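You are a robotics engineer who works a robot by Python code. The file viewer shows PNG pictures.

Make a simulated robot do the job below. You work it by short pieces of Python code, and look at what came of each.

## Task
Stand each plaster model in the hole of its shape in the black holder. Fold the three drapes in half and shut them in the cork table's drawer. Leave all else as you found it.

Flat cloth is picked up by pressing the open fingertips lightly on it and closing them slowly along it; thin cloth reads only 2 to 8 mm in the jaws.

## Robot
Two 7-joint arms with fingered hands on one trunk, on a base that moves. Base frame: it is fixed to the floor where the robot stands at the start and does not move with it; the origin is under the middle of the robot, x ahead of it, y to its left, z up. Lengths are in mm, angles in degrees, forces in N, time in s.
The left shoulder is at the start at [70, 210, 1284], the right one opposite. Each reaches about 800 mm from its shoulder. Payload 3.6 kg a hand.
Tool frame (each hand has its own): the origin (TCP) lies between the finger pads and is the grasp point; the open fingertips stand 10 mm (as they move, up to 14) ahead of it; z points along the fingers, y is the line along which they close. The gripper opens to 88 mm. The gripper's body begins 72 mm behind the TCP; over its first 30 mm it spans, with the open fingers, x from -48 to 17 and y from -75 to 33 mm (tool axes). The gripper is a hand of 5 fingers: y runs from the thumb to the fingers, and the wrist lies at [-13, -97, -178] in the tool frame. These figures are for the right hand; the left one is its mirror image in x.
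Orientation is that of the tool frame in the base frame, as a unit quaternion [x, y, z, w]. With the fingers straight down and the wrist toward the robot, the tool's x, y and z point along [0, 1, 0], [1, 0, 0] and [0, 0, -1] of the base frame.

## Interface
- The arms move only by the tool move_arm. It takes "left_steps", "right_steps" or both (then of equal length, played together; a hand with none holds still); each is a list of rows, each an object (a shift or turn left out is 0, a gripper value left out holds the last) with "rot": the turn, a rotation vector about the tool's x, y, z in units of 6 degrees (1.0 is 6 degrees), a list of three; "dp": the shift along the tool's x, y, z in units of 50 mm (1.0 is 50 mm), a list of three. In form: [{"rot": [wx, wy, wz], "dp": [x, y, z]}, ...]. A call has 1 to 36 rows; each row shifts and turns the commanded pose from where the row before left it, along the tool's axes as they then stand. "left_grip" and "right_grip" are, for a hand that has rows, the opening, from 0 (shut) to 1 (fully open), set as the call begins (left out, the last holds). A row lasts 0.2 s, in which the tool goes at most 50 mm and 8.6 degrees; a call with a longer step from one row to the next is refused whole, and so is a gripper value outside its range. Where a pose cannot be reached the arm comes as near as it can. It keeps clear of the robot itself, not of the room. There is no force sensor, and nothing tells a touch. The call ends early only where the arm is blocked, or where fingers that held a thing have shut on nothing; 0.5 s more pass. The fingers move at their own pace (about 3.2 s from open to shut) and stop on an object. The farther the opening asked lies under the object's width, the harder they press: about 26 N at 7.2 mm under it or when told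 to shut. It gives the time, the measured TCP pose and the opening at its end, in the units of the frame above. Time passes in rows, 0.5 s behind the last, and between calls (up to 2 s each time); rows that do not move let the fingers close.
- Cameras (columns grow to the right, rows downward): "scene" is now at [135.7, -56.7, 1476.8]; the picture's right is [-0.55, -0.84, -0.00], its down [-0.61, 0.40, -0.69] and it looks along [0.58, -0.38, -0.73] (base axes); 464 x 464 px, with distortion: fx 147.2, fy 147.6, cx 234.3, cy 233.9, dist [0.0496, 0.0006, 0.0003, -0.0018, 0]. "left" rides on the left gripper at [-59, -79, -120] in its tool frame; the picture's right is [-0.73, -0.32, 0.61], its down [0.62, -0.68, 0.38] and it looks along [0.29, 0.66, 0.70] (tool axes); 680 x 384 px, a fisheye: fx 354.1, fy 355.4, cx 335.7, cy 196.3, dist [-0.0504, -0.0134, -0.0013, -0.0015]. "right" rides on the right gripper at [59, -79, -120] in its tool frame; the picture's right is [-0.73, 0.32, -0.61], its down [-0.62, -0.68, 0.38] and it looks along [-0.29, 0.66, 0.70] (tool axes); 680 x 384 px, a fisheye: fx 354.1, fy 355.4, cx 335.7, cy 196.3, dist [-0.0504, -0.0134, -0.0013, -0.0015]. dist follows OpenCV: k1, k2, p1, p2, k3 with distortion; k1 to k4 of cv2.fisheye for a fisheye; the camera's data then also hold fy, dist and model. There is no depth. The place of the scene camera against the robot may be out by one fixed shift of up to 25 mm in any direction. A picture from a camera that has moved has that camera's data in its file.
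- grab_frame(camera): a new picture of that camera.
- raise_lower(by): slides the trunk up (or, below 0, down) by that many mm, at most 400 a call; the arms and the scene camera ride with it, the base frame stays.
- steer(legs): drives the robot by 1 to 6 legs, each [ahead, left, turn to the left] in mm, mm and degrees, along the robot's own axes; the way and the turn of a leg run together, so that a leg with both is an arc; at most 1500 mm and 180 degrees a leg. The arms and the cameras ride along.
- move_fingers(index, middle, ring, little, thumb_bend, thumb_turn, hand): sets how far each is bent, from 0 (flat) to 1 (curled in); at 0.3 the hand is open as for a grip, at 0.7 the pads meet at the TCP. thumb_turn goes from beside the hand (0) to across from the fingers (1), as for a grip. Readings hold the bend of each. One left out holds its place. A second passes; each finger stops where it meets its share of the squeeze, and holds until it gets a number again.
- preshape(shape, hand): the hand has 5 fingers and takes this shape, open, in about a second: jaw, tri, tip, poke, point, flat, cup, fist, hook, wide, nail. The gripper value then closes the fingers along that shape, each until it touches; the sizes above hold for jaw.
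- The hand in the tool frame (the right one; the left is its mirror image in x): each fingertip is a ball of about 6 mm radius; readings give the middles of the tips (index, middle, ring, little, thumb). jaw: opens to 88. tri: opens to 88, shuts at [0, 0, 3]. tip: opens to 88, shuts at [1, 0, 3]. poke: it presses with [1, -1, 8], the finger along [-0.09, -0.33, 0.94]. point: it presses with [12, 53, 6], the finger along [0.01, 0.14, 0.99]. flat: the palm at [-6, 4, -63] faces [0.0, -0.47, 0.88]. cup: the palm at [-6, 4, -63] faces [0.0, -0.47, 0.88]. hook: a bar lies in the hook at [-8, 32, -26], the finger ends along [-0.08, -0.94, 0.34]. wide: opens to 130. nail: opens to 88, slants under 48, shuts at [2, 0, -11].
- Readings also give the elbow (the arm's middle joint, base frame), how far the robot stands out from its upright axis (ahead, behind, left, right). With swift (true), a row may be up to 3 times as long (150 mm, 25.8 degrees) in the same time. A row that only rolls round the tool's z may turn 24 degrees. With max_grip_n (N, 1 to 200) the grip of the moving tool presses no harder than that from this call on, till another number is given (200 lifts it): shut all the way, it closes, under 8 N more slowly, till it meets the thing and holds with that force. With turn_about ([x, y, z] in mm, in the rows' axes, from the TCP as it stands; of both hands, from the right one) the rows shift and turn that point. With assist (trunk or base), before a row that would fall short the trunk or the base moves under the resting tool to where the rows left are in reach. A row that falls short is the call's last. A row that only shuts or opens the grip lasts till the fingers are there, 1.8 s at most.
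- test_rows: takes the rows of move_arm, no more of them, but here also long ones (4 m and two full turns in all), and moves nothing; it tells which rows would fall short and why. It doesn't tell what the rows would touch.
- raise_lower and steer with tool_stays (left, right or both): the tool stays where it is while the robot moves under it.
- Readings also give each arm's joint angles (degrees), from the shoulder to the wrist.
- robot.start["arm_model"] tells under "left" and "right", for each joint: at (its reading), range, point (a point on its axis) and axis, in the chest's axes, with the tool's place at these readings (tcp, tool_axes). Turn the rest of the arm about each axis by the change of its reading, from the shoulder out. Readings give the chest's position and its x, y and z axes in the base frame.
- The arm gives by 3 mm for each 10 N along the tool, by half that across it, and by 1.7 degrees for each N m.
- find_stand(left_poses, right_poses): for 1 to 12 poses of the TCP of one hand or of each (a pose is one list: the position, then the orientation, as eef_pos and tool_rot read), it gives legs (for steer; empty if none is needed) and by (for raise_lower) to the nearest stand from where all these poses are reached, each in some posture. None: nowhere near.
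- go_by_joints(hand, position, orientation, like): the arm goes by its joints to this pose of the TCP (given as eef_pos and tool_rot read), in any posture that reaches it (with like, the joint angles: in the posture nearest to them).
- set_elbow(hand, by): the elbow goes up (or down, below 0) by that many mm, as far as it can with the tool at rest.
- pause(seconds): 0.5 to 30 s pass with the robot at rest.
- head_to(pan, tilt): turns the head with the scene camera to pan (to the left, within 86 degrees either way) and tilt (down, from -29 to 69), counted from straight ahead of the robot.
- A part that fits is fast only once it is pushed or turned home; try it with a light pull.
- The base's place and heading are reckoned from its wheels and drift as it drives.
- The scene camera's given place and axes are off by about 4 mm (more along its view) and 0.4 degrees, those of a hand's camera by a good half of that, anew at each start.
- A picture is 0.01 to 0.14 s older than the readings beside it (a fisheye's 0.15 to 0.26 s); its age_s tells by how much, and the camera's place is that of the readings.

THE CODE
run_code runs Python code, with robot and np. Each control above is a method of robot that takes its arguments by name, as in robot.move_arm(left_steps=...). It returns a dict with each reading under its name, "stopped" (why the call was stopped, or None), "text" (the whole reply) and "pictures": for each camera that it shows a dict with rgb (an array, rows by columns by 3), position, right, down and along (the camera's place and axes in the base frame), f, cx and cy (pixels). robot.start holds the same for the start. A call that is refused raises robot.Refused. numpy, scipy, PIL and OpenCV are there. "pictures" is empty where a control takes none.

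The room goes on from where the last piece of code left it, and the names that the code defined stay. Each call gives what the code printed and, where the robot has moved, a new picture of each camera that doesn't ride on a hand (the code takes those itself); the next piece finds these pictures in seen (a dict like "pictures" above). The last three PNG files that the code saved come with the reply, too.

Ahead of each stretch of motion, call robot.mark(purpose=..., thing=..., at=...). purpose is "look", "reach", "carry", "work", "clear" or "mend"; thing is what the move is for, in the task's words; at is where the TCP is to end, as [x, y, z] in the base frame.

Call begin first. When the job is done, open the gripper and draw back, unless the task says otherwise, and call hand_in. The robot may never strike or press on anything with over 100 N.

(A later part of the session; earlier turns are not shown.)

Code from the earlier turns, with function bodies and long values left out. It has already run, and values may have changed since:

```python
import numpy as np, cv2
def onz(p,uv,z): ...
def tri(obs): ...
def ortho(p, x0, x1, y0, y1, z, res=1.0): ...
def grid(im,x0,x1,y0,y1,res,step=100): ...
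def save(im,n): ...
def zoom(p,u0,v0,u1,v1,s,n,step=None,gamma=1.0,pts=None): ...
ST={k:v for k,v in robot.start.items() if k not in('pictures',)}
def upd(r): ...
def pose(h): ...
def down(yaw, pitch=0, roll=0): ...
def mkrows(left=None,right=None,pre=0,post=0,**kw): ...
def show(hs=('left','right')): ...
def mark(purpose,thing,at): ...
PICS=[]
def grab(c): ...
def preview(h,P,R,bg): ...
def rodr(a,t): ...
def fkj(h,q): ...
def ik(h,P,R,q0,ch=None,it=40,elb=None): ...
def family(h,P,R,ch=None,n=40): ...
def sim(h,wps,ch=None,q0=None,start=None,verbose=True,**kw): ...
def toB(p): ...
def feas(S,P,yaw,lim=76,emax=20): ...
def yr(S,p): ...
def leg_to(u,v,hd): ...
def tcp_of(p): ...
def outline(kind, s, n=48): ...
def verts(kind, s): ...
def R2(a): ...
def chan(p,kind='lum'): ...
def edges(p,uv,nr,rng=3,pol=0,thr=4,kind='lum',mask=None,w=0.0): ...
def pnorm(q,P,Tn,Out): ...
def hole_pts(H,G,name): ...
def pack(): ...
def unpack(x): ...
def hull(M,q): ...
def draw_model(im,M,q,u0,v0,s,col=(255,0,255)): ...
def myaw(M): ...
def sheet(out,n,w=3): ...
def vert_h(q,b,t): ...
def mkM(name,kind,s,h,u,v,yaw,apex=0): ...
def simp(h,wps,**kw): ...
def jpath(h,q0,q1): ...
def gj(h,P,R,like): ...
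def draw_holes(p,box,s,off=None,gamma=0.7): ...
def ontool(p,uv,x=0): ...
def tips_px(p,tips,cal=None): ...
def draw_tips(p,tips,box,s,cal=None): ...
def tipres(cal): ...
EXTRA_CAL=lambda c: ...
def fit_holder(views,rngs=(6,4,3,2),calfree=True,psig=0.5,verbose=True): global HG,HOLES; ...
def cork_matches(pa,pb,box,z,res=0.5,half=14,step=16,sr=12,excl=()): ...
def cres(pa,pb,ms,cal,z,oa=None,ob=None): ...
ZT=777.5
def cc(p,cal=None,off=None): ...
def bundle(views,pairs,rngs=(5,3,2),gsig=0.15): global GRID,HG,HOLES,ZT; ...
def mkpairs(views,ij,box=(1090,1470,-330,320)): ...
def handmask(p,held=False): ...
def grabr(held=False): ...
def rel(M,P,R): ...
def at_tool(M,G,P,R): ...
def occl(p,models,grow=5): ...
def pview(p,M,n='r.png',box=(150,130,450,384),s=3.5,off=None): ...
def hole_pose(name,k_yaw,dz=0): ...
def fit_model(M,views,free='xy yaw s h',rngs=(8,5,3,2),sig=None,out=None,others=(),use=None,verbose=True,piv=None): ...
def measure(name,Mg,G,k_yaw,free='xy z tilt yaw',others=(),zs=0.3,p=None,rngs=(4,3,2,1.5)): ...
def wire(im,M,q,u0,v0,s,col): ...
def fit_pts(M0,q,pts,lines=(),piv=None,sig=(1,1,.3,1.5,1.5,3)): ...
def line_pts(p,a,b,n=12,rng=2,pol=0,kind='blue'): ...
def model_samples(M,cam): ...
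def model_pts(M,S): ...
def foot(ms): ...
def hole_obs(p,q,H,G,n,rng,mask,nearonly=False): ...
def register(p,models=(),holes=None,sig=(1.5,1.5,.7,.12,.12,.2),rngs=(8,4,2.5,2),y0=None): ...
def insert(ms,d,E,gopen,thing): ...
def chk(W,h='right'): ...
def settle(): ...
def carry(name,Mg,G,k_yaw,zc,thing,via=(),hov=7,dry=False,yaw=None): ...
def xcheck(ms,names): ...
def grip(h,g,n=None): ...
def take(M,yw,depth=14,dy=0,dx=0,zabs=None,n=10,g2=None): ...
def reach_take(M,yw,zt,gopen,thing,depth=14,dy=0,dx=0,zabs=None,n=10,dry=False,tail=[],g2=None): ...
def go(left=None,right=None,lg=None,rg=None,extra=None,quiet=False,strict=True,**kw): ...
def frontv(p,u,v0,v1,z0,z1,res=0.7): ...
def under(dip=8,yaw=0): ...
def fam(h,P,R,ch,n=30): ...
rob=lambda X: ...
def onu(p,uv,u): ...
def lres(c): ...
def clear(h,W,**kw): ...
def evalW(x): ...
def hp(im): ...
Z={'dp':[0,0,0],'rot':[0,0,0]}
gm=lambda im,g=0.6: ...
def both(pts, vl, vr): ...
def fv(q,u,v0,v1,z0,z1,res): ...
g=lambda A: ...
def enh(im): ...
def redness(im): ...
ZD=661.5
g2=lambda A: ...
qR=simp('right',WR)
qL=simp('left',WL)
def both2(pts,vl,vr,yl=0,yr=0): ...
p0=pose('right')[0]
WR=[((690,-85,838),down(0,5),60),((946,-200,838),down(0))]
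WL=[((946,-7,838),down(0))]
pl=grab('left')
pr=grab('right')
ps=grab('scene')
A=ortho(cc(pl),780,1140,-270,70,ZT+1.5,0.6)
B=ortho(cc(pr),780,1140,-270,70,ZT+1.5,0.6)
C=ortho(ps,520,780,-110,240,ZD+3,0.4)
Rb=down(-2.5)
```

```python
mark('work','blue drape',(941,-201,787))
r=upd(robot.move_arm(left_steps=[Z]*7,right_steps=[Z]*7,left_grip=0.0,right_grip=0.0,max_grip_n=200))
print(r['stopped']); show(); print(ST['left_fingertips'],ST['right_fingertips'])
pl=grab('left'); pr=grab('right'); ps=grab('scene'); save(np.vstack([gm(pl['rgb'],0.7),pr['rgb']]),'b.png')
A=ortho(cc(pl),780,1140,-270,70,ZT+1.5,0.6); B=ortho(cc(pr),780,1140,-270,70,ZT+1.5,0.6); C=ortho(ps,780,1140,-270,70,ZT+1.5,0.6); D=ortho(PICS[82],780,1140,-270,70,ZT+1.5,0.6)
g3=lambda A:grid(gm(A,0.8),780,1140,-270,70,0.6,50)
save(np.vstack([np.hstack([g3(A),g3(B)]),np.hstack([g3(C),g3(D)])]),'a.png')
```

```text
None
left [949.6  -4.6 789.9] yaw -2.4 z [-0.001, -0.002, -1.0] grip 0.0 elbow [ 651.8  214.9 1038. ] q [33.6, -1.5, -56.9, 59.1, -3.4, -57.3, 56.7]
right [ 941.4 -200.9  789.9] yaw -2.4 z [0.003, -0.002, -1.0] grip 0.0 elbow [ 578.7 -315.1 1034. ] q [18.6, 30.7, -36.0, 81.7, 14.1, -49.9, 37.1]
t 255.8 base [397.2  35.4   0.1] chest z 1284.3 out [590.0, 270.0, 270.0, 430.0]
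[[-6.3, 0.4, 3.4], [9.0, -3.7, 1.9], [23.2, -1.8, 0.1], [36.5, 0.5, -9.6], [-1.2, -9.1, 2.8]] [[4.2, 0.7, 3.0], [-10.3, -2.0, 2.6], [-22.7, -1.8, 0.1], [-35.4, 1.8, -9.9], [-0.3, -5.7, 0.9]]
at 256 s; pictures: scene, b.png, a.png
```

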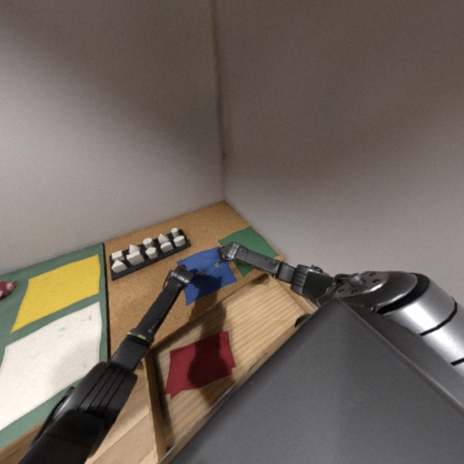

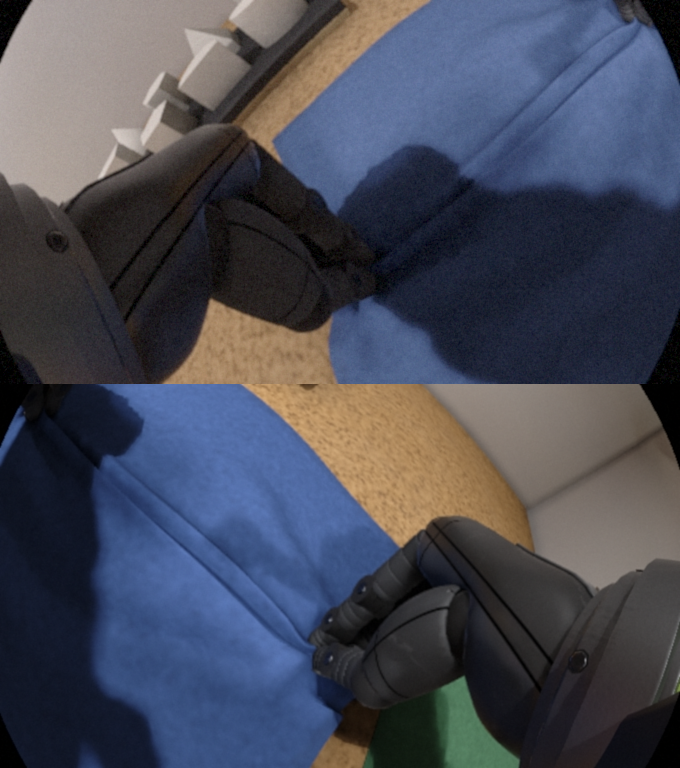

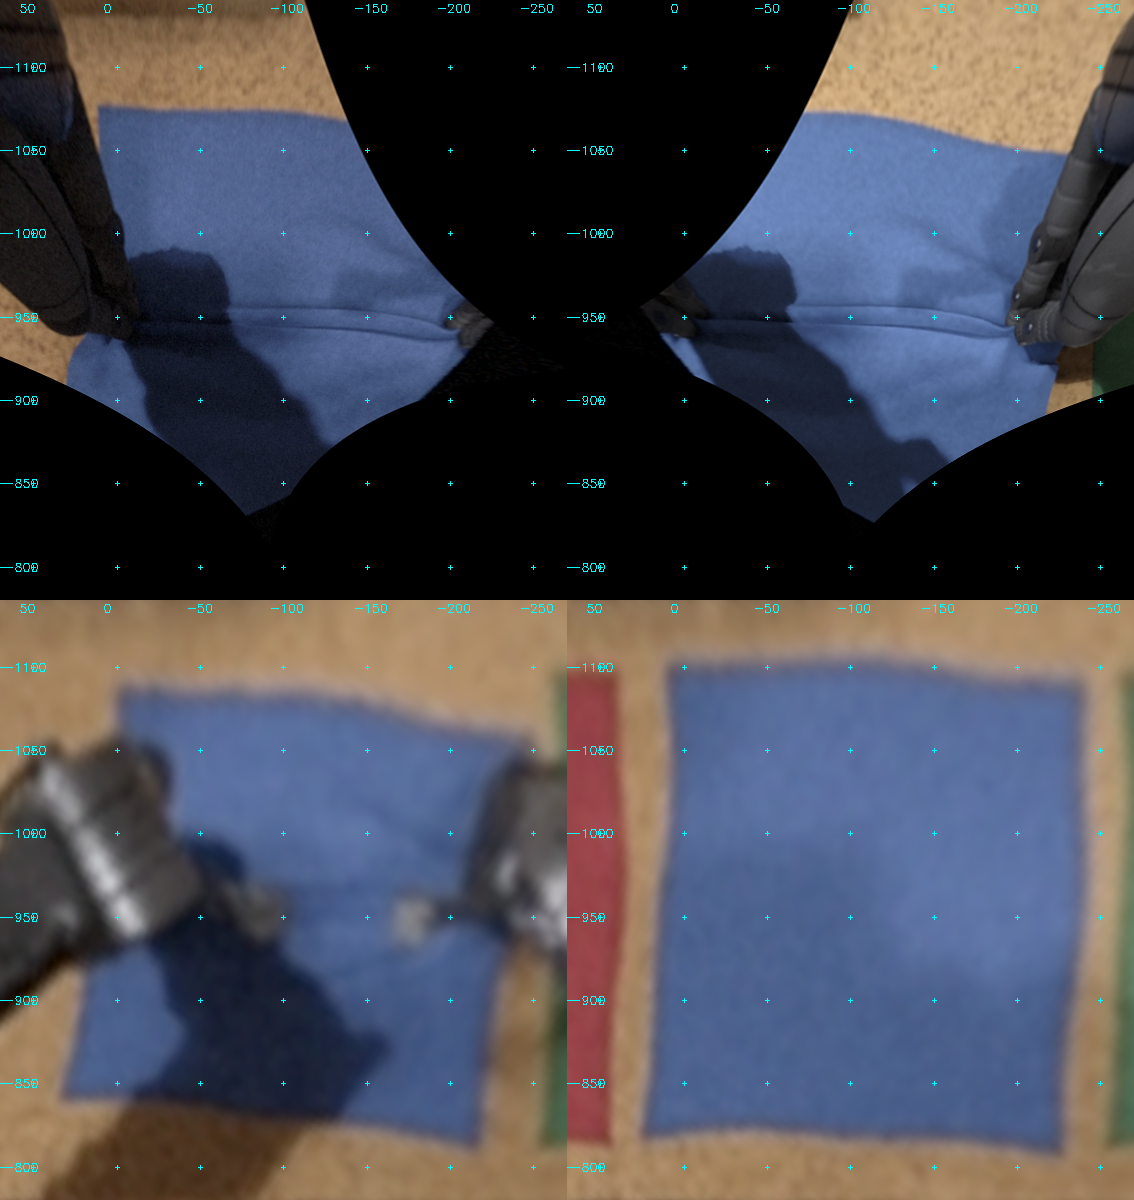

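```python
mark('mend','blue drape',(931,-201,799))
rows=[{'dp':[0,0,-d/50]} for d in(1,1,2,4,4,0.01)]
r=upd(robot.move_arm(left_steps=rows,right_steps=rows,left_grip=0.36,right_grip=0.36,max_grip_n=200))
print(r['stopped']); show(); print(ST['left_fingertips'],ST['right_fingertips'])
pl=grab('left'); pr=grab('right'); ps=grab('scene'); save(np.vstack([gm(pl['rgb'],0.7),pr['rgb']]),'b.png')
A=ortho(cc(pl),780,1140,-270,70,ZT+1.5,0.6); B=ortho(cc(pr),780,1140,-270,70,ZT+1.5,0.6); C=ortho(ps,780,1140,-270,70,ZT+1.5,0.6); D=ortho(PICS[82],780,1140,-270,70,ZT+1.5,0.6)
save(np.vstack([np.hstack([g3(A),g3(B)]),np.hstack([g3(C),g3(D)])]),'a.png')
```

```text
None
left [949.7  -4.  799. ] yaw -2.4 z [-0.002, 0.001, -1.0] grip 32.1 elbow [ 651.4  219.  1037. ] q [33.3, -0.7, -56.5, 62.2, -3.1, -59.6, 56.1]
right [ 941.2 -200.9  798.6] yaw -2.4 z [0.0, -0.003, -1.0] grip 29.4 elbow [ 576.9 -318.9 1035. ] q [18.3, 31.6, -35.6, 84.1, 14.5, -51.8, 37.3]
t 257.7 base [397.2  35.4   0.1] chest z 1284.2 out [600.0, 270.0, 270.0, 440.0]
[[-5.0, 21.7, 3.2], [8.9, 22.1, 3.1], [23.6, 21.7, 0.5], [36.6, 24.4, -10.7], [-0.2, -22.6, 2.0]] [[4.8, 21.1, 3.6], [-9.3, 21.5, 2.8], [-22.9, 22.3, -0.4], [-36.0, 24.5, -10.0], [-0.9, -22.0, 2.7]]
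at 258 s; pictures: scene, b.png, a.png
```

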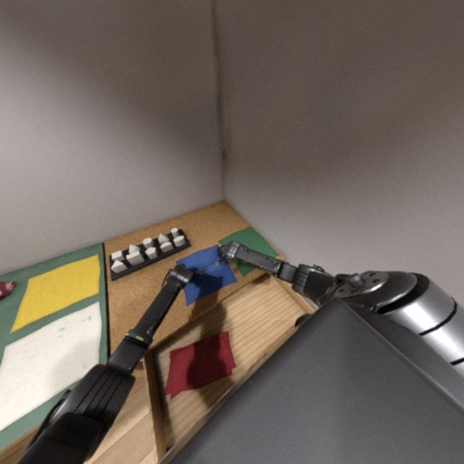

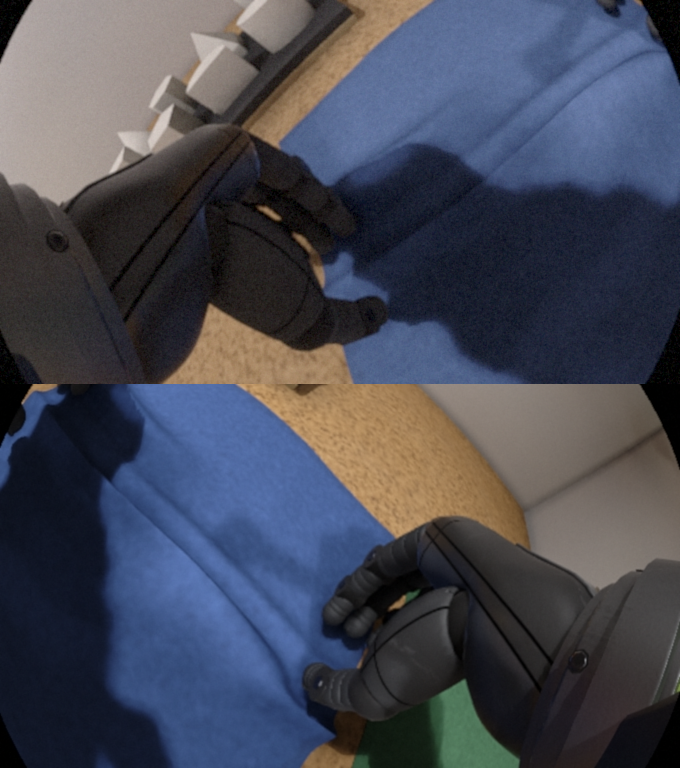

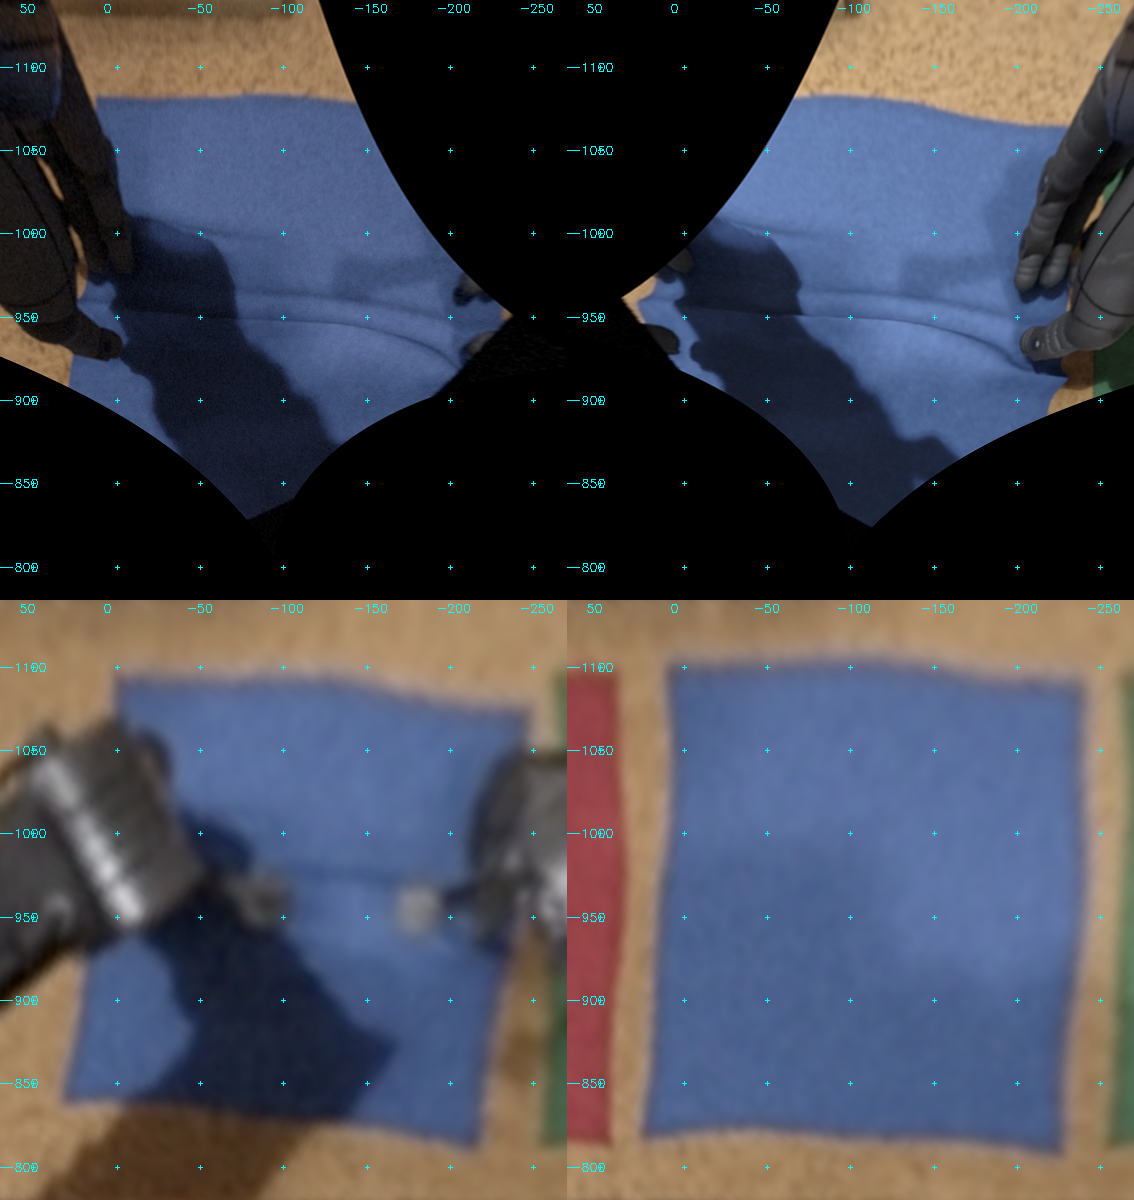

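```python
mark('mend','blue drape',(934.5,-202,787))
Rb=down(-5)
go(left=[((956,-4,801),Rb,3),((956,-4,787),Rb)],right=[((934.5,-202,802),Rb,3),((934.5,-202,787),Rb)],lg=0.44,rg=0.44,vs=[4,7],post=0)
print(ST['left_fingertips'],ST['right_fingertips'])
mark('work','blue drape',(934.5,-202,787))
r=upd(robot.move_arm(left_steps=[Z],right_steps=[Z],left_grip=0.0,right_grip=0.0,max_grip_n=200))
print(r['stopped']); show(); print(ST['left_fingertips'],ST['right_fingertips'])
pl=grab('left'); pr=grab('right'); ps=grab('scene'); save(np.vstack([gm(pl['rgb'],0.7),pr['rgb']]),'b.png')
A=ortho(cc(pl),780,1140,-270,70,ZT+1.5,0.6); B=ortho(cc(pr),780,1140,-270,70,ZT+1.5,0.6); C=ortho(ps,780,1140,-270,70,ZT+1.5,0.6); D=ortho(PICS[82],780,1140,-270,70,ZT+1.5,0.6)
save(np.vstack([np.hstack([g3(A),g3(B)]),np.hstack([g3(C),g3(D)])]),'a.png')
```

```text
left err [0.2 0.1 3.3] ang 0.37 grip 37.8 t 259.1
right err [-0.1  0.   3.6] ang 0.13 grip 38.1 t 259.1
[[-5.7, 25.0, 3.4], [9.4, 25.0, 2.7], [23.1, 26.1, -0.7], [36.7, 27.0, -9.7], [0.1, -25.8, 2.2]] [[4.9, 25.1, 4.2], [-9.5, 24.8, 2.9], [-23.7, 26.6, 0.1], [-35.8, 26.6, -10.4], [0.3, -25.0, 2.5]]
None
left [956.   -4.2 789.5] yaw -5.1 z [0.003, -0.002, -1.0] grip 2.7 elbow [ 655.6  216.2 1041. ] q [34.3, -1.4, -56.7, 57.9, -1.7, -54.8, 53.6]
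right [ 935.  -201.7  789.8] yaw -5.1 z [0.002, -0.001, -1.0] grip 0.3 elbow [ 570.7 -313.7 1030. ] q [16.8, 30.4, -34.7, 83.6, 11.3, -51.8, 40.3]
t 261.8 base [397.2  35.4   0.1] chest z 1284.3 out [590.0, 270.0, 270.0, 430.0]
[[-4.1, 14.4, 1.5], [8.2, -4.2, 1.3], [23.4, 2.9, 0.1], [35.6, 3.8, -10.1], [-2.4, 6.2, -3.2]] [[3.4, 4.1, 2.4], [-9.2, -2.8, 3.4], [-23.4, -1.9, -0.2], [-36.7, 1.2, -10.2], [0.9, -7.1, 1.4]]
at 262 s; pictures: scene, b.png, a.png
```

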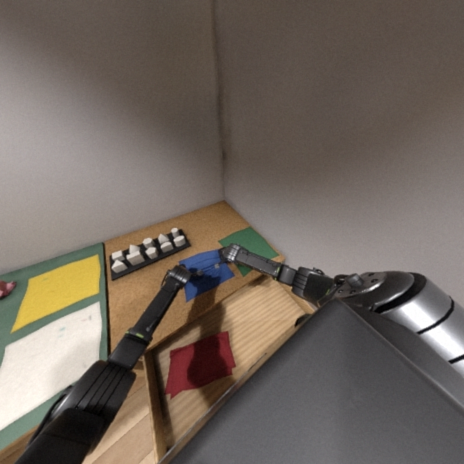

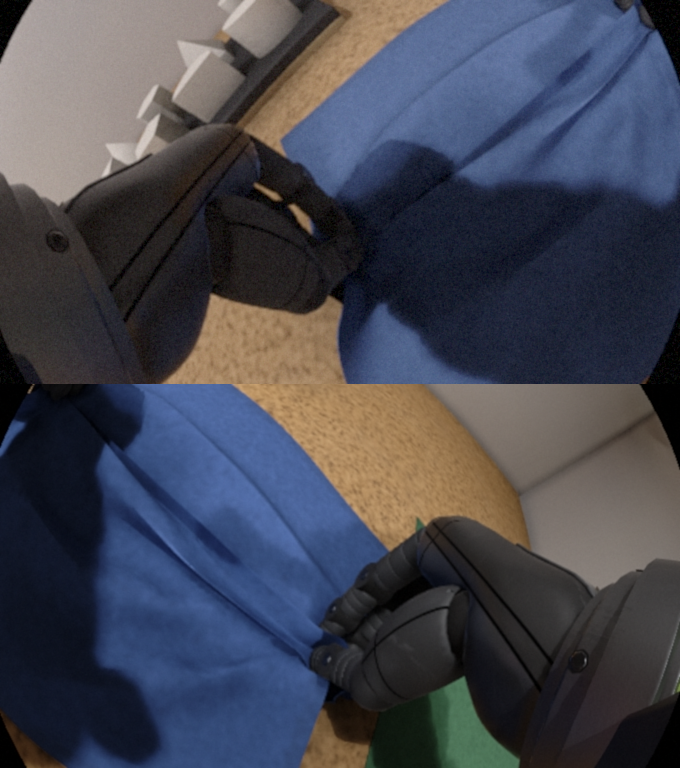

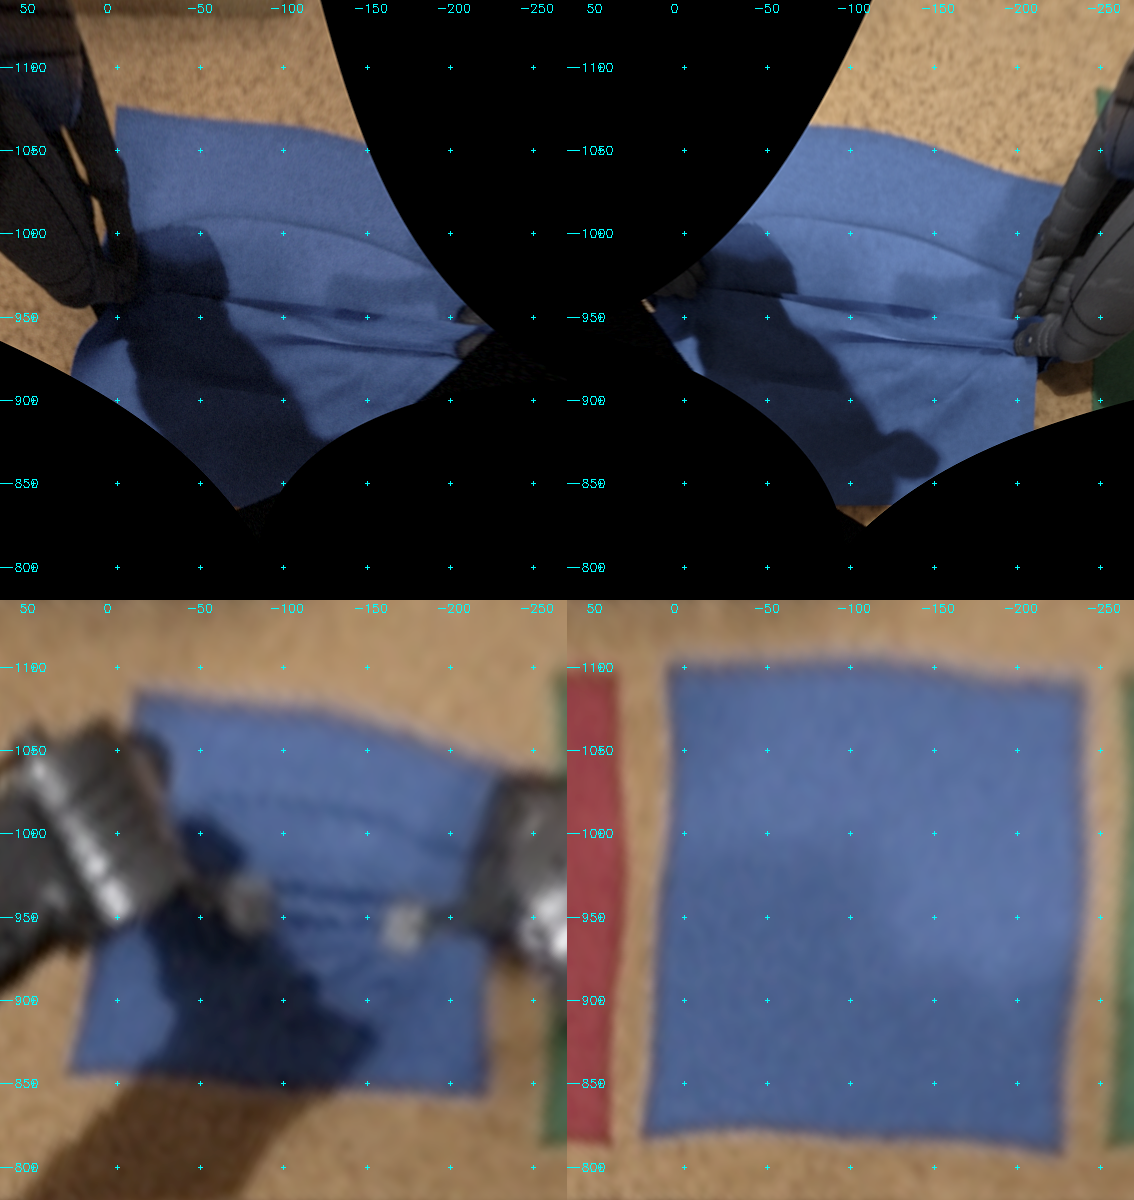

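```python
mark('work','blue drape',(915,-215,935))
go(left=[((955,-4,832),down(-4,4))],right=[((936,-202,832),down(-4,4))],v=14,post=1)
pl=grab('left'); pr=grab('right'); save(np.vstack([gm(pl['rgb'],0.7),pr['rgb']]),'a.png'); show(); print(ST['left_fingertips'],ST['right_fingertips'])
```

```text
left err [-0.2  0.4 -2.1] ang 0.43 grip 0.3 t 263.9
right err [-0.5  0.1 -2.4] ang 0.27 grip 0.0 t 263.9
left [954.8  -3.6 829.9] yaw -4.3 z [0.066, -0.002, -0.998] grip 0.3 elbow [ 649.4  233.2 1035. ] q [32.7, 1.8, -56.1, 70.1, -4.8, -61.9, 54.8]
right [ 935.5 -201.9  829.6] yaw -3.8 z [0.072, -0.004, -0.997] grip 0.0 elbow [ 560.7 -330.1 1035. ] q [14.8, 33.7, -32.8, 92.9, 10.4, -54.3, 41.1]
t 263.9 base [397.2  35.4   0.1] chest z 1284.2 out [590.0, 270.0, 280.0, 450.0]
[[-5.8, 14.9, 2.2], [8.2, -8.2, -1.3], [22.9, 0.4, 0.2], [36.2, 4.4, -9.7], [-5.3, 7.2, -1.6]] [[4.4, 4.9, 2.9], [-9.2, -2.8, 3.4], [-23.4, -1.9, -0.2], [-36.7, 1.2, -10.2], [0.7, -6.5, 0.9]]
at 264 s; pictures: scene, a.png
```

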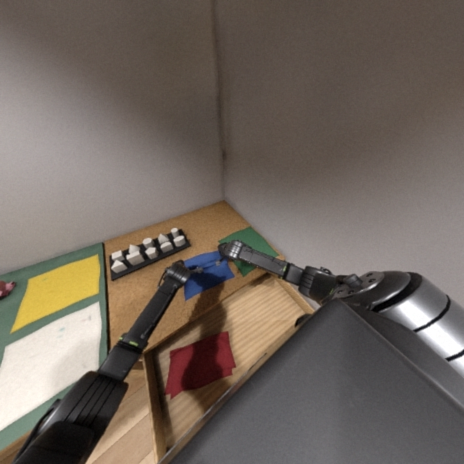

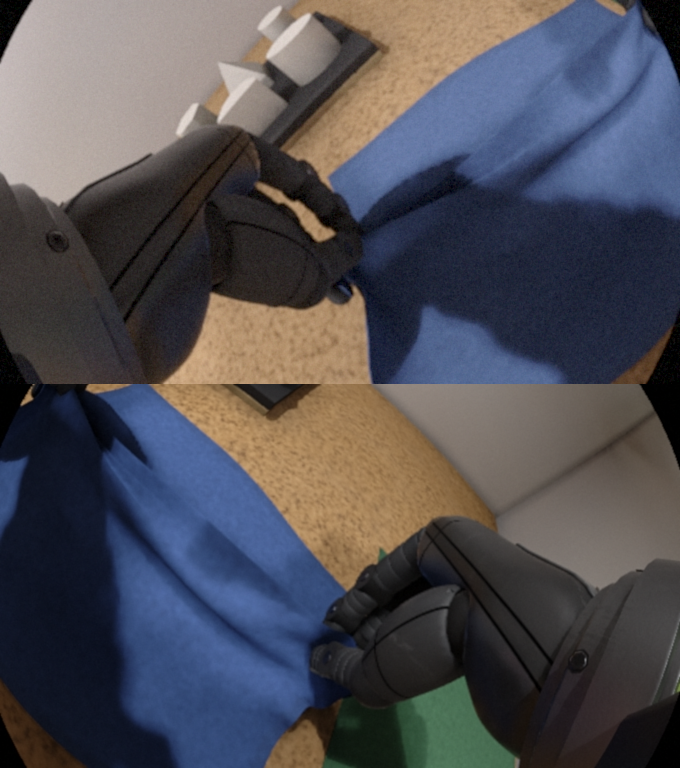

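```python
def both3(pts,vl,vr,du=0):
    L=[((p[0]-du,vl+p[1],p[2]),down(0,p[3]))+tuple(p[4:]) for p in pts]; R=[((p[0],vr+p[1],p[2]),down(0,p[3]))+tuple(p[4:]) for p in pts]
    return L,R
L1,R1=both3([(925,-10,895,10),(880,-70,925,18)],-3,-202,10)
qL=simp('left',L1); qR=simp('right',R1)
for name,pts in (('fwd',[(800,-100,915,22),(745,-100,880,18),(735,-100,795,12),(650,-100,745,6),(595,-100,680,0)]),('rev',[(740,-100,915,22),(600,-100,810,6),(590,-100,785,4),(650,-100,750,2),(720,-100,680,0)])):
    L,R=both3(pts,-3,-202,10); print(name)
    simp('left',L,q0=qL,start=(np.array(L1[-1][0],float),L1[-1][1])); print(); simp('right',R,q0=qR,start=(np.array(R1[-1][0],float),R1[-1][1]))
```

```text
[915 -13 895] yaw    0 err 0.0 q [ 28.   4. -58.  89. -14. -77.  60.] elb [ 630.  243. 1021.] margin j6 4
   [870 -73 925] yaw    0 err 0.0 q [ 21.  -5. -61.  92. -32. -80.  61.] elb [ 592.  195. 1006.] margin j6 1
   [ 925 -212  895] yaw    0 err 0.0 q [ 12.  42. -29. 106.  13. -55.  41.] elb [ 542. -365. 1056.] margin j6 26
   [ 880 -272  925] yaw    0 err 0.0 q [ -7.  55. -17. 117.   9. -43.  49.] elb [ 474. -417. 1098.] margin j4 27
fwd
   [ 790 -103  915] yaw    0 err 0.0 q [  8.  -9. -67.  95. -49. -81.  64.] elb [524. 176. 990.] margin j6 0
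   [ 735 -103  880] yaw    0 err 0.3 q [  1.  -8. -69.  95. -53. -81.  67.] elb [484. 181. 984.] margin j6 0
   [ 725 -103  795] yaw    0 err 0.0 q [  1.  -8. -67.  81. -50. -73.  76.] elb [485. 179. 984.] margin j6 2
   [ 640 -103  745] yaw    0 err 0.2 q [ -7.  -7. -71.  76. -52. -72.  83.] elb [445. 182. 984.] margin j6 8
   [ 585 -103  680] yaw    0 err 0.3 q [ -8. -10. -73.  61. -52. -65.  93.] elb [435. 166. 989.] margin j6 10

   [ 800 -302  915] yaw    0 err 0.0 q [-37.  54.   3. 125.  -5. -31.  58.] elb [ 384. -422. 1126.] margin j4 19
   [ 745 -302  880] yaw    0 err 0.0 q [-48.  50.   5. 125.  -9. -27.  58.] elb [ 345. -409. 1132.] margin j1 18
   [ 735 -302  795] yaw    0 err 0.0 q [-37.  47.  -7. 111. -10. -23.  56.] elb [ 363. -392. 1097.] margin j1 20
   [ 650 -302  745] yaw    0 err 0.3 q [-46.  41.  -5. 107. -16. -18.  56.] elb [ 320. -370. 1102.] margin j1 20
   [ 595 -302  680] yaw    0 err 0.0 q [-44.  36.  -9.  94. -19. -12.  55.] elb [ 314. -346. 1083.] margin j1 20
rev
   [ 730 -103  915] yaw    0 err 0.0 q [ -3.  -9. -68. 100. -60. -80.  63.] elb [463. 174. 985.] margin j6 1
   [ 590 -103  810] yaw    0 err 0.0 q [-16.  -6. -73.  92. -59. -80.  75.] elb [392. 190. 992.] margin j6 0
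   [ 580 -103  785] yaw    0 err 0.0 q [-17.  -6. -73.  88. -57. -77.  78.] elb [392. 189. 992.] margin j6 4
   [ 640 -103  750] yaw    0 err 0.0 q [ -9.  -9. -66.  79. -50. -71.  76.] elb [433. 176. 987.] margin j6 5
   [ 710 -103  680] yaw    0 err 0.1 q [  3. -16. -60.  52. -45. -56.  83.] elb [501. 141. 997.] margin j2 7

   [ 740 -302  915] yaw    0 err 0.1 q [-54.  49.  12. 131. -12. -26.  60.] elb [ 325. -407. 1146.] margin j1 12
   [ 600 -302  810] yaw    0 err 0.1 q [-66.  37.   9. 122.  -7. -18.  45.] elb [ 260. -360. 1158.] margin j1 0
   [ 590 -302  785] yaw    0 err 0.0 q [-63.  36.   6. 118.  -8. -17.  44.] elb [ 264. -357. 1148.] margin j1 3
   [ 650 -302  750] yaw    0 err 0.0 q [-46.  42.  -4. 109.  -2. -23.  44.] elb [ 324. -375. 1104.] margin j1 7
   [ 720 -302  680] yaw    0 err 0.0 q [-21.  40. -20.  87.   4. -20.  41.] elb [ 407. -361. 1050.] margin j1 24
at 264 s; pictures: none, as the robot has not moved
```

```python
L1=[((925,-13,895),down(-2,17)),((870,-75,925),down(0,27))]; R1=[((925,-212,895),down(-2,10)),((880,-274,925),down(0,15))]
simp('left',L1); simp('right',R1)
mark('carry','blue drape',R1[-1][0])
go(left=L1,right=R1,v=22,post=2); settle()
pl=grab('left'); pr=grab('right'); save(np.vstack([gm(pl['rgb'],0.7),gm(pr['rgb'],0.8)]),'a.png'); show()
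ps=grab('scene'); zoom(ps,170,210,330,370,5,'b.png')
save(np.hstack([fv(cc(p),878,-340,-20,750,970,0.6) for p in(pl,pr)]),'c.png')
```

```text
[925 -13 895] yaw   -2 err 0.1 q [ 27.   5. -59.  89. -21. -71.  63.] elb [ 624.  251. 1018.] margin j6 10
   [870 -75 925] yaw    0 err 0.0 q [ 23.  -2. -68.  91. -39. -79.  71.] elb [ 598.  209. 1007.] margin j6 2
   [ 925 -212  895] yaw   -2 err 0.0 q [ 11.  41. -29. 106.  11. -57.  42.] elb [ 542. -361. 1052.] margin j6 24
   [ 880 -274  925] yaw    0 err 0.0 q [ -5.  56. -18. 117.  14. -46.  47.] elb [ 482. -421. 1104.] margin j6 26
left err [ 0.6 -0.2 -0.2] ang 0.33 grip 1.8 t 266.7
right err [-0.  -0.8 -0.4] ang 0.11 grip 0.0 t 266.7
left [870.7 -75.2 924.8] yaw 0.2 z [0.455, 0.006, -0.891] grip 0.0 elbow [ 601.   211.3 1008. ] q [23.4, -1.8, -68.9, 92.0, -39.0, -79.5, 71.4]
right [ 880.1 -274.8  924.6] yaw 0.1 z [0.258, -0.001, -0.966] grip 0.0 elbow [ 482.9 -423.4 1105. ] q [-4.5, 56.4, -18.6, 117.4, 13.5, -46.3, 48.2]
t 267.3 base [397.1  35.3   0.1] chest z 1284.2 out [510.0, 270.0, 270.0, 540.0]
at 267 s; pictures: scene, a.png, b.png, c.png
```

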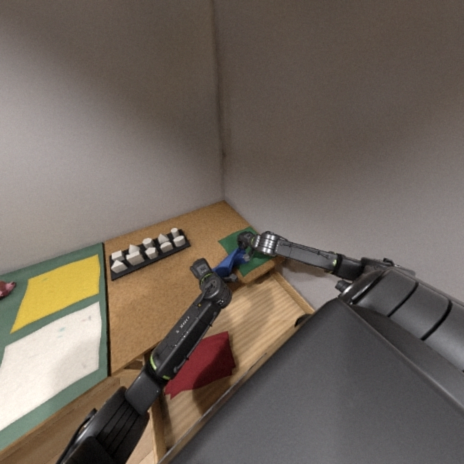

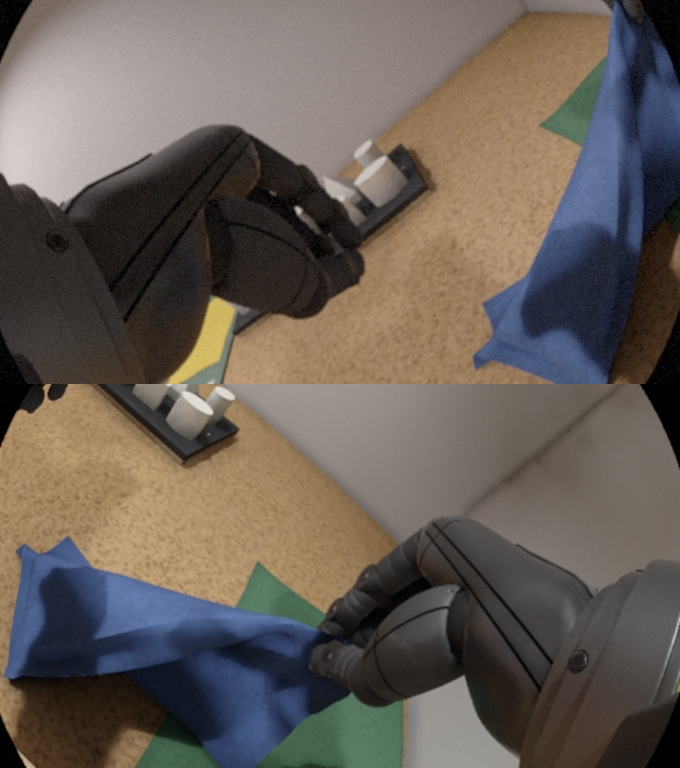

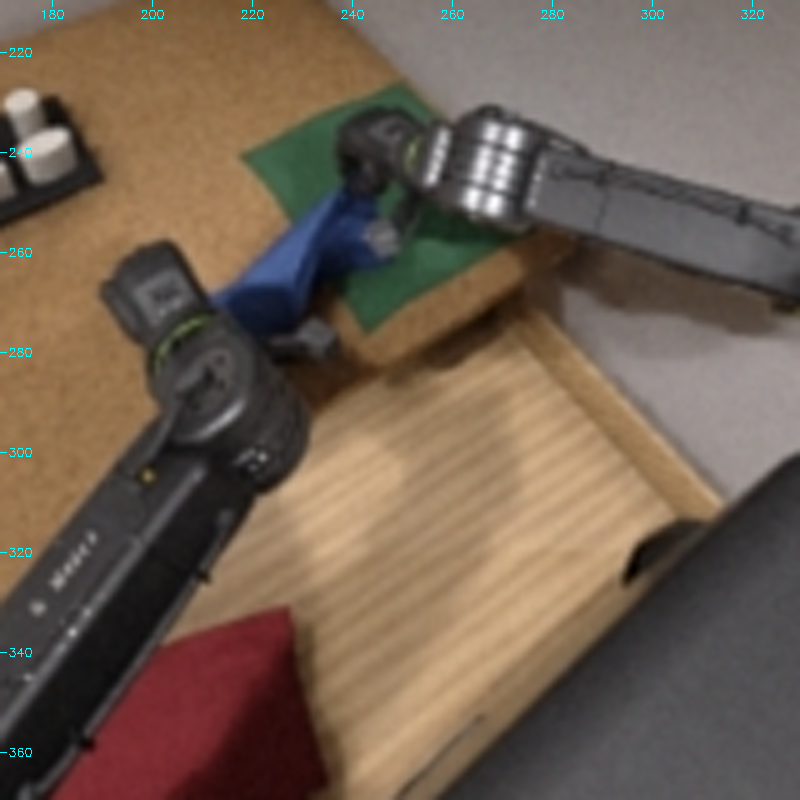

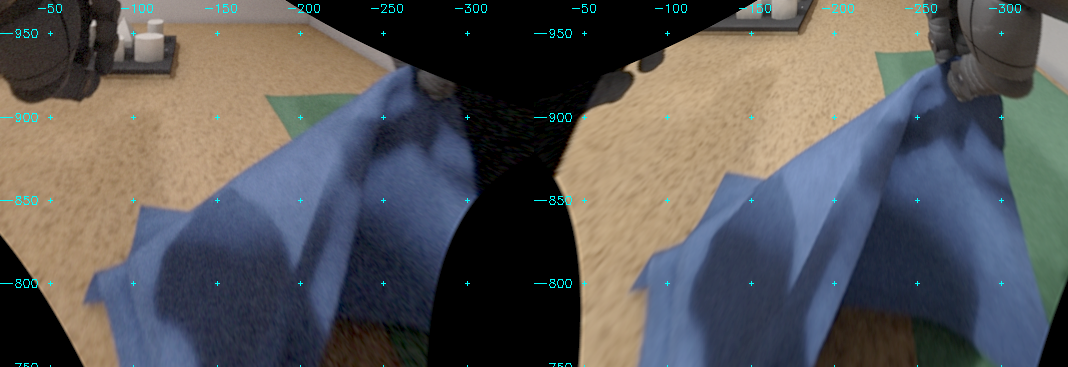

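```python
A=ortho(cc(pl),760,1040,-360,-20,ZT+3,0.55); B=ortho(cc(pr),760,1040,-360,-20,ZT+3,0.55)
g4=lambda A:grid(gm(A,0.7),760,1040,-360,-20,0.55,20)
save(np.hstack([g4(A),g4(B)]),'a.png')
zoom(pr,0,130,360,384,3,'b.png',gamma=0.7)
zoom(pl,440,0,680,384,3,'c.png',gamma=0.6)
print(ST['left_fingertips'],ST['right_fingertips'])
```

```text
[[-4.8, 9.5, 4.6], [8.8, 0.7, 2.8], [23.3, 1.8, -0.5], [35.2, 4.6, -10.0], [-1.5, -0.9, 0.3]] [[4.4, 4.9, 2.9], [-9.2, -2.8, 3.4], [-23.4, -1.9, -0.2], [-36.7, 1.2, -10.2], [0.7, -6.5, 0.9]]
at 267 s; pictures: a.png, b.png, c.png
```

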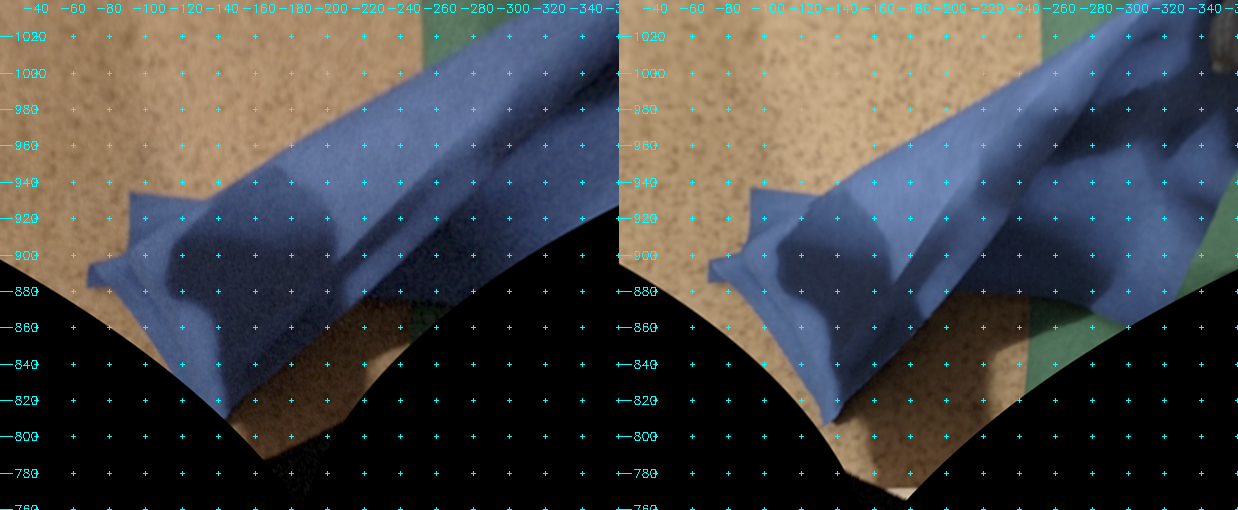

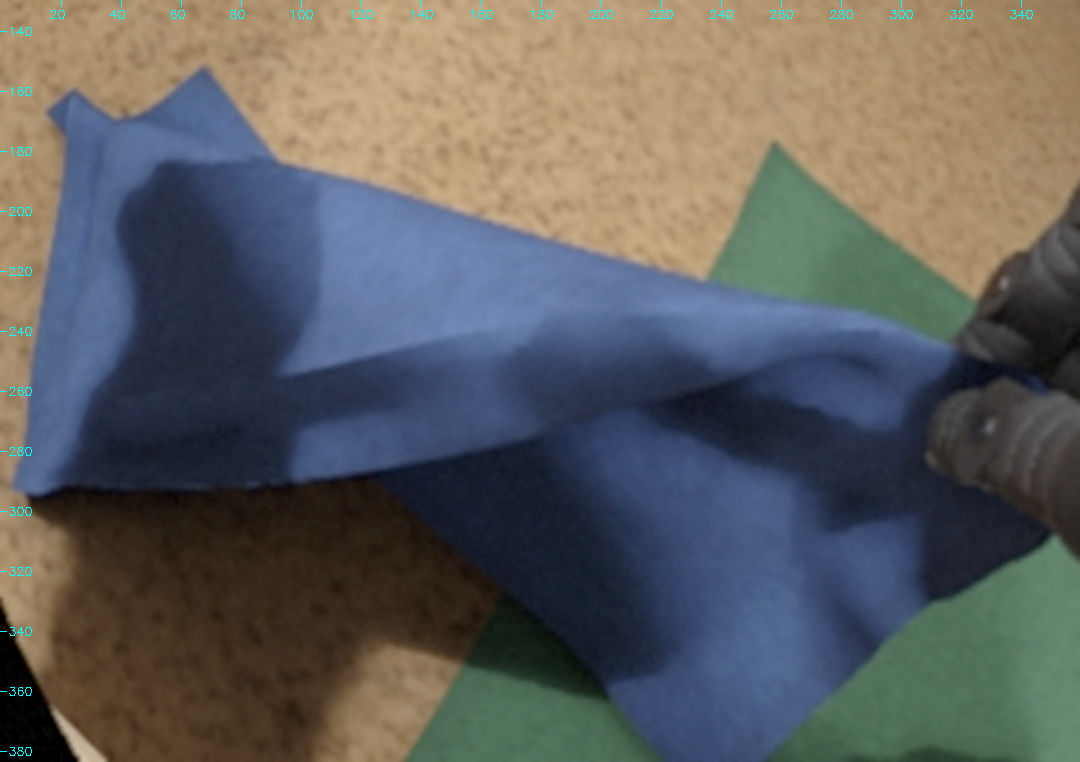

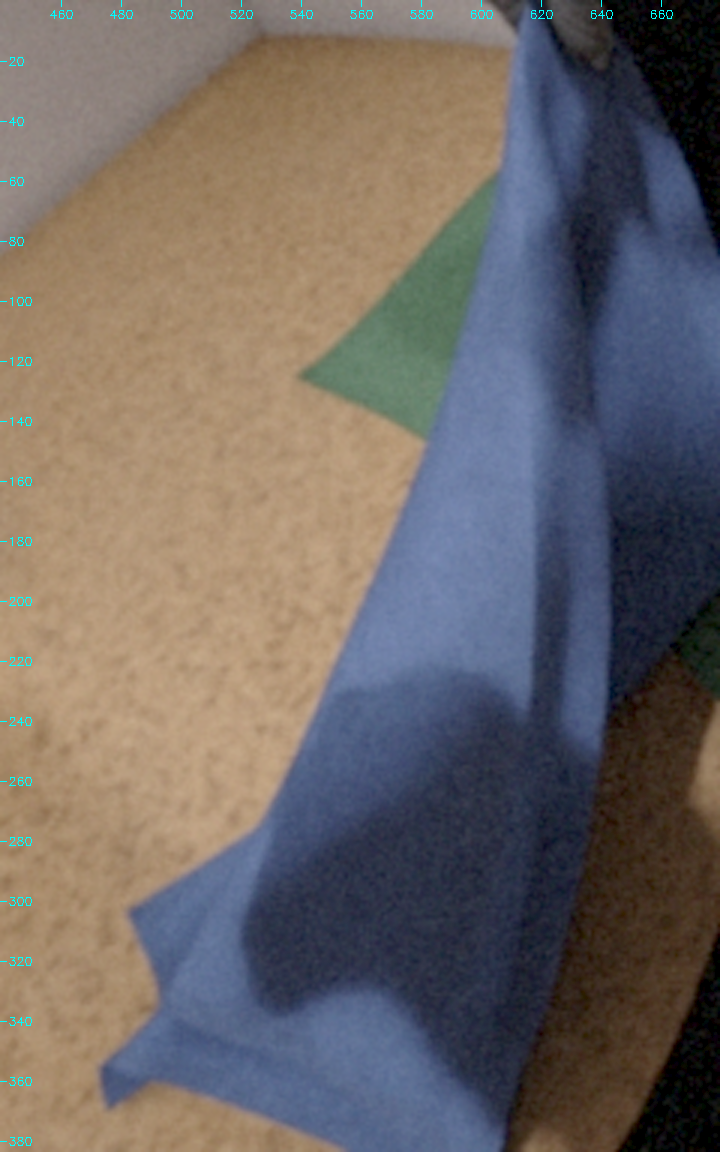

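```python
QL,QR=cc(pl),cc(pr)
print('far corner',tri([(QL,(482.5,304)),(QR,(67.5,152.5))]))
print('ear',tri([(QL,(473,357)),(QR,(24,160))]), tri([(QL,(475.5,369)),(QR,(15.5,167))]))
print('ridge end on z', onz(QR,np.array([[5,293],[12,295]]),785), onz(QR,np.array([[5,293]]),795))
for Rr in [((812,-335,860),down(0,10)),((812,-325,870),down(-10,10)),((805,-315,880),down(0,10))]:
    simp('right',[Rr])
for yw in(0,-10,-20):
    simp('left',[((812,-150,860),down(yw,10)),((812,-172,790),down(yw,0))])
```

```text
far corner (array([940.3, -89.6, 774.7]), [0.7, 0.6])
ear (array([899.1, -66.1, 774.8]), [1.0, 1.0]) (array([888.6, -64.4, 773.1]), [0.8, 0.8])
ridge end on z [[ 806.3 -135.   785. ]
 [ 810.  -140.4  785. ]] [[ 804.8 -138.3  795. ]]
   [ 812 -335  860] yaw    0 err 0.0 q [-23.  63. -12. 111.  12. -31.  53.] elb [ 437. -443. 1140.] margin j4 28
   [ 812 -325  870] yaw  -10 err 0.0 q [-23.  57.  -9. 116.   6. -44.  59.] elb [ 428. -426. 1114.] margin j4 27
   [ 805 -315  880] yaw    0 err 0.0 q [-26.  64.  -9. 118.  11. -36.  55.] elb [ 433. -445. 1145.] margin j4 26
   [ 812 -150  860] yaw    0 err 0.0 q [ 21. -16. -68.  73. -31. -79.  72.] elb [ 580.  135. 1020.] margin j6 1
   [ 812 -172  790] yaw    0 err 0.1 q [ 32. -23. -79.  47. -10. -69.  84.] elb [ 618.  102. 1057.] margin j2 0
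   [ 812 -150  860] yaw  -10 err 0.0 q [ 22. -12. -70.  78. -25. -74.  65.] elb [ 589.  159. 1015.] margin j6 2
   [ 812 -172  790] yaw  -10 err 0.1 q [ 25. -21. -67.  53. -18. -63.  66.] elb [ 595.  113. 1038.] margin j2 2
   [ 812 -150  860] yaw  -20 err 0.0 q [ 24.  -7. -71.  82. -18. -68.  58.] elb [ 601.  181. 1014.] margin j6 3
   [ 812 -172  790] yaw  -20 err 0.1 q [ 27. -17. -70.  57. -11. -59.  58.] elb [ 606.  132. 1034.] margin j2 6
at 267 s; pictures: none, as the robot has not moved
```

```python
P,Rn=pose('right')
F=family('right',P,Rn,n=60)
for e,q in F[::3]: print('   elb',np.round(e),'q',np.round(q))
def with_elbow(h,zt):
    F=[f for f in family(h,*pose(h),n=80) if f[1][5]<0 and abs(f[1][4])<100 and (f[0][1]*(1 if h=='left' else -1))>(246 if h=='left' else 175)]
    return min(F,key=lambda f:abs(f[0][2]-zt))[1]
q0=with_elbow('right',1030); print(q0)
simp('right',[((822,-330,860),down(0,8)),((830,-300,925),down(0,15)),((745,-297,880),down(0,12)),((735,-297,795),down(0,8)),((650,-297,745),down(0,3)),((595,-297,680),down(0,0))],q0=q0)
```

```text
elb [ 491. -168.  977.] q [ -1.  -3.  25. 117.  19. -67. -26.]
   elb [ 496. -156.  978.] q [  0.  -6.  26. 117.  19. -68. -28.]
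   elb [ 503. -143.  980.] q [   2.   -8.   28.  117. -162.   69.  149.]
   elb [ 509. -132.  982.] q [  3. -10.  30. 117.  17. -70. -34.]
   elb [ 509. -132.  982.] q [  3. -10.  30. 117.  17. -70. -34.]
   elb [ 463. -251.  987.] q [ -7.  14.  13. 117.  21. -61.  -6.]
   elb [ 459. -272.  993.] q [ -7.  18.  10. 117.  21. -59.  -1.]
   elb [541. -86. 998.] q [ 10. -20.  40. 117.  14. -73. -47.]
   elb [ 547.  -79. 1001.] q [ 11. -21.  42. 117.  14. -74. -49.]
   elb [ 456. -333. 1021.] q [ -9.  31.   2. 117.  20. -54.  15.]
   elb [ 457. -348. 1031.] q [ -9.  35.  -0. 117.  20. -53.  19.]
   elb [ 465. -386. 1062.] q [ -8.  45.  -8. 117.  18. -49.  32.]
   elb [ 473. -406. 1083.] q [  -7.   51.  -13.  117. -164.   47. -140.]
   elb [ 512. -449. 1156.] q [  9.  68. -39. 117.   8. -43.  66.]
   elb [ 531. -457. 1185.] q [ 25.  72. -59. 117.   4. -42.  77.]
   elb [ 770. -112. 1304.] q [ 98. -15. 146. 117. 164.  71.  39.]
[ -9.2  34.2   0.1 116.6  20.1 -52.9  18.2]
   [ 822 -330  860] yaw    0 err 0.0 q [-21.  40.   5. 110.  29. -44.  14.] elb [ 412. -373. 1057.] margin j4 28
   [ 830 -300  925] yaw    0 err 0.0 q [-23.  38.   8. 123.  24. -48.  18.] elb [ 403. -363. 1051.] margin j4 21
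   [ 745 -297  880] yaw    0 err 0.0 q [-40.  33.  13. 127.  21. -39.  16.] elb [ 325. -345. 1073.] margin j4 17
   [ 735 -297  795] yaw    0 err 0.0 q [-36.  30.   5. 112.  19. -31.  13.] elb [ 339. -330. 1053.] margin j4 20
   [ 650 -297  745] yaw    0 err 0.3 q [-45.  28.   4. 108.  17. -23.  12.] elb [ 297. -319. 1074.] margin j1 21
   [ 595 -297  680] yaw    0 err 0.3 q [-45.  26.  -0.  95.  17. -12.  10.] elb [ 295. -307. 1068.] margin j1 20
at 267 s; pictures: none, as the robot has not moved
```

```python
mark('mend','blue drape',(822,-328,858))
r=upd(robot.set_elbow(hand='right',by=-70)); print(r['stopped']); show()
R1=[((822,-328,858),down(0,8))]; L1=[((822,-130,862),down(-12,10))]
simp('left',L1); simp('right',R1)
a=mkrows(L1,R1,v=22); r=robot.test_rows(**a); print(r['text'][:100]); assert 'every row' in r['text']
go(left=L1,right=R1,lg=0.58,v=18,post=2,extra={'max_grip_n':200}); settle(); show()
pl=grab('left'); pr=grab('right'); save(np.vstack([gm(pl['rgb'],0.7),gm(pr['rgb'],0.8)]),'b.png')
A=ortho(cc(pl),740,1020,-380,-40,ZT+3,0.55); B=ortho(cc(pr),740,1020,-380,-40,ZT+3,0.55)
g4=lambda A:grid(gm(A,0.7),740,1020,-380,-40,0.55,20)
save(np.hstack([g4(A),g4(B)]),'a.png')
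```

```text
None
left [870.7 -75.4 924.8] yaw 0.2 z [0.455, 0.006, -0.891] grip 0.0 elbow [ 601.3  210.3 1008. ] q [23.4, -1.8, -68.9, 91.8, -39.0, -79.5, 71.5]
right [ 880.2 -274.3  924.7] yaw 0.1 z [0.258, -0.001, -0.966] grip 0.0 elbow [ 456.6 -351.  1034. ] q [-9.5, 35.6, -0.9, 117.4, 19.4, -52.7, 20.4]
t 268.6 base [397.2  35.4   0.1] chest z 1284.7 out [510.0, 270.0, 270.0, 460.0]
   [ 822 -130  862] yaw  -12 err 0.0 q [ 23.  -7. -69.  82. -22. -73.  62.] elb [ 595.  181. 1012.] margin j6 3
   [ 822 -328  858] yaw    0 err 0.0 q [-21.  41.   3. 110.  28. -43.  16.] elb [ 414. -377. 1061.] margin j4 28
every row is in reach
left fingertips at the last pose, as now bent (base frame): [[731.0, -410.0, 8
left err [-0.4  0.2 -0.3] ang 0.46 grip 51.0 t 270.6
right err [-0.9  0.2  0.2] ang 0.34 grip 0.0 t 270.6
left [ 821.6 -129.9  861.8] yaw -11.9 z [0.174, -0.043, -0.984] grip 51.0 elbow [ 649.1  199.  1039. ] q [35.6, -3.6, -84.1, 83.5, -10.7, -77.0, 76.9]
right [ 821.2 -327.8  858.2] yaw -0.3 z [0.137, 0.001, -0.991] grip 0.0 elbow [ 411.4 -376.  1060. ] q [-21.7, 41.1, 3.6, 111.2, 27.6, -43.1, 16.7]
t 271.1 base [397.2  35.4   0.1] chest z 1284.4 out [480.0, 270.0, 270.0, 490.0]
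at 271 s; pictures: scene, b.png, a.png
```

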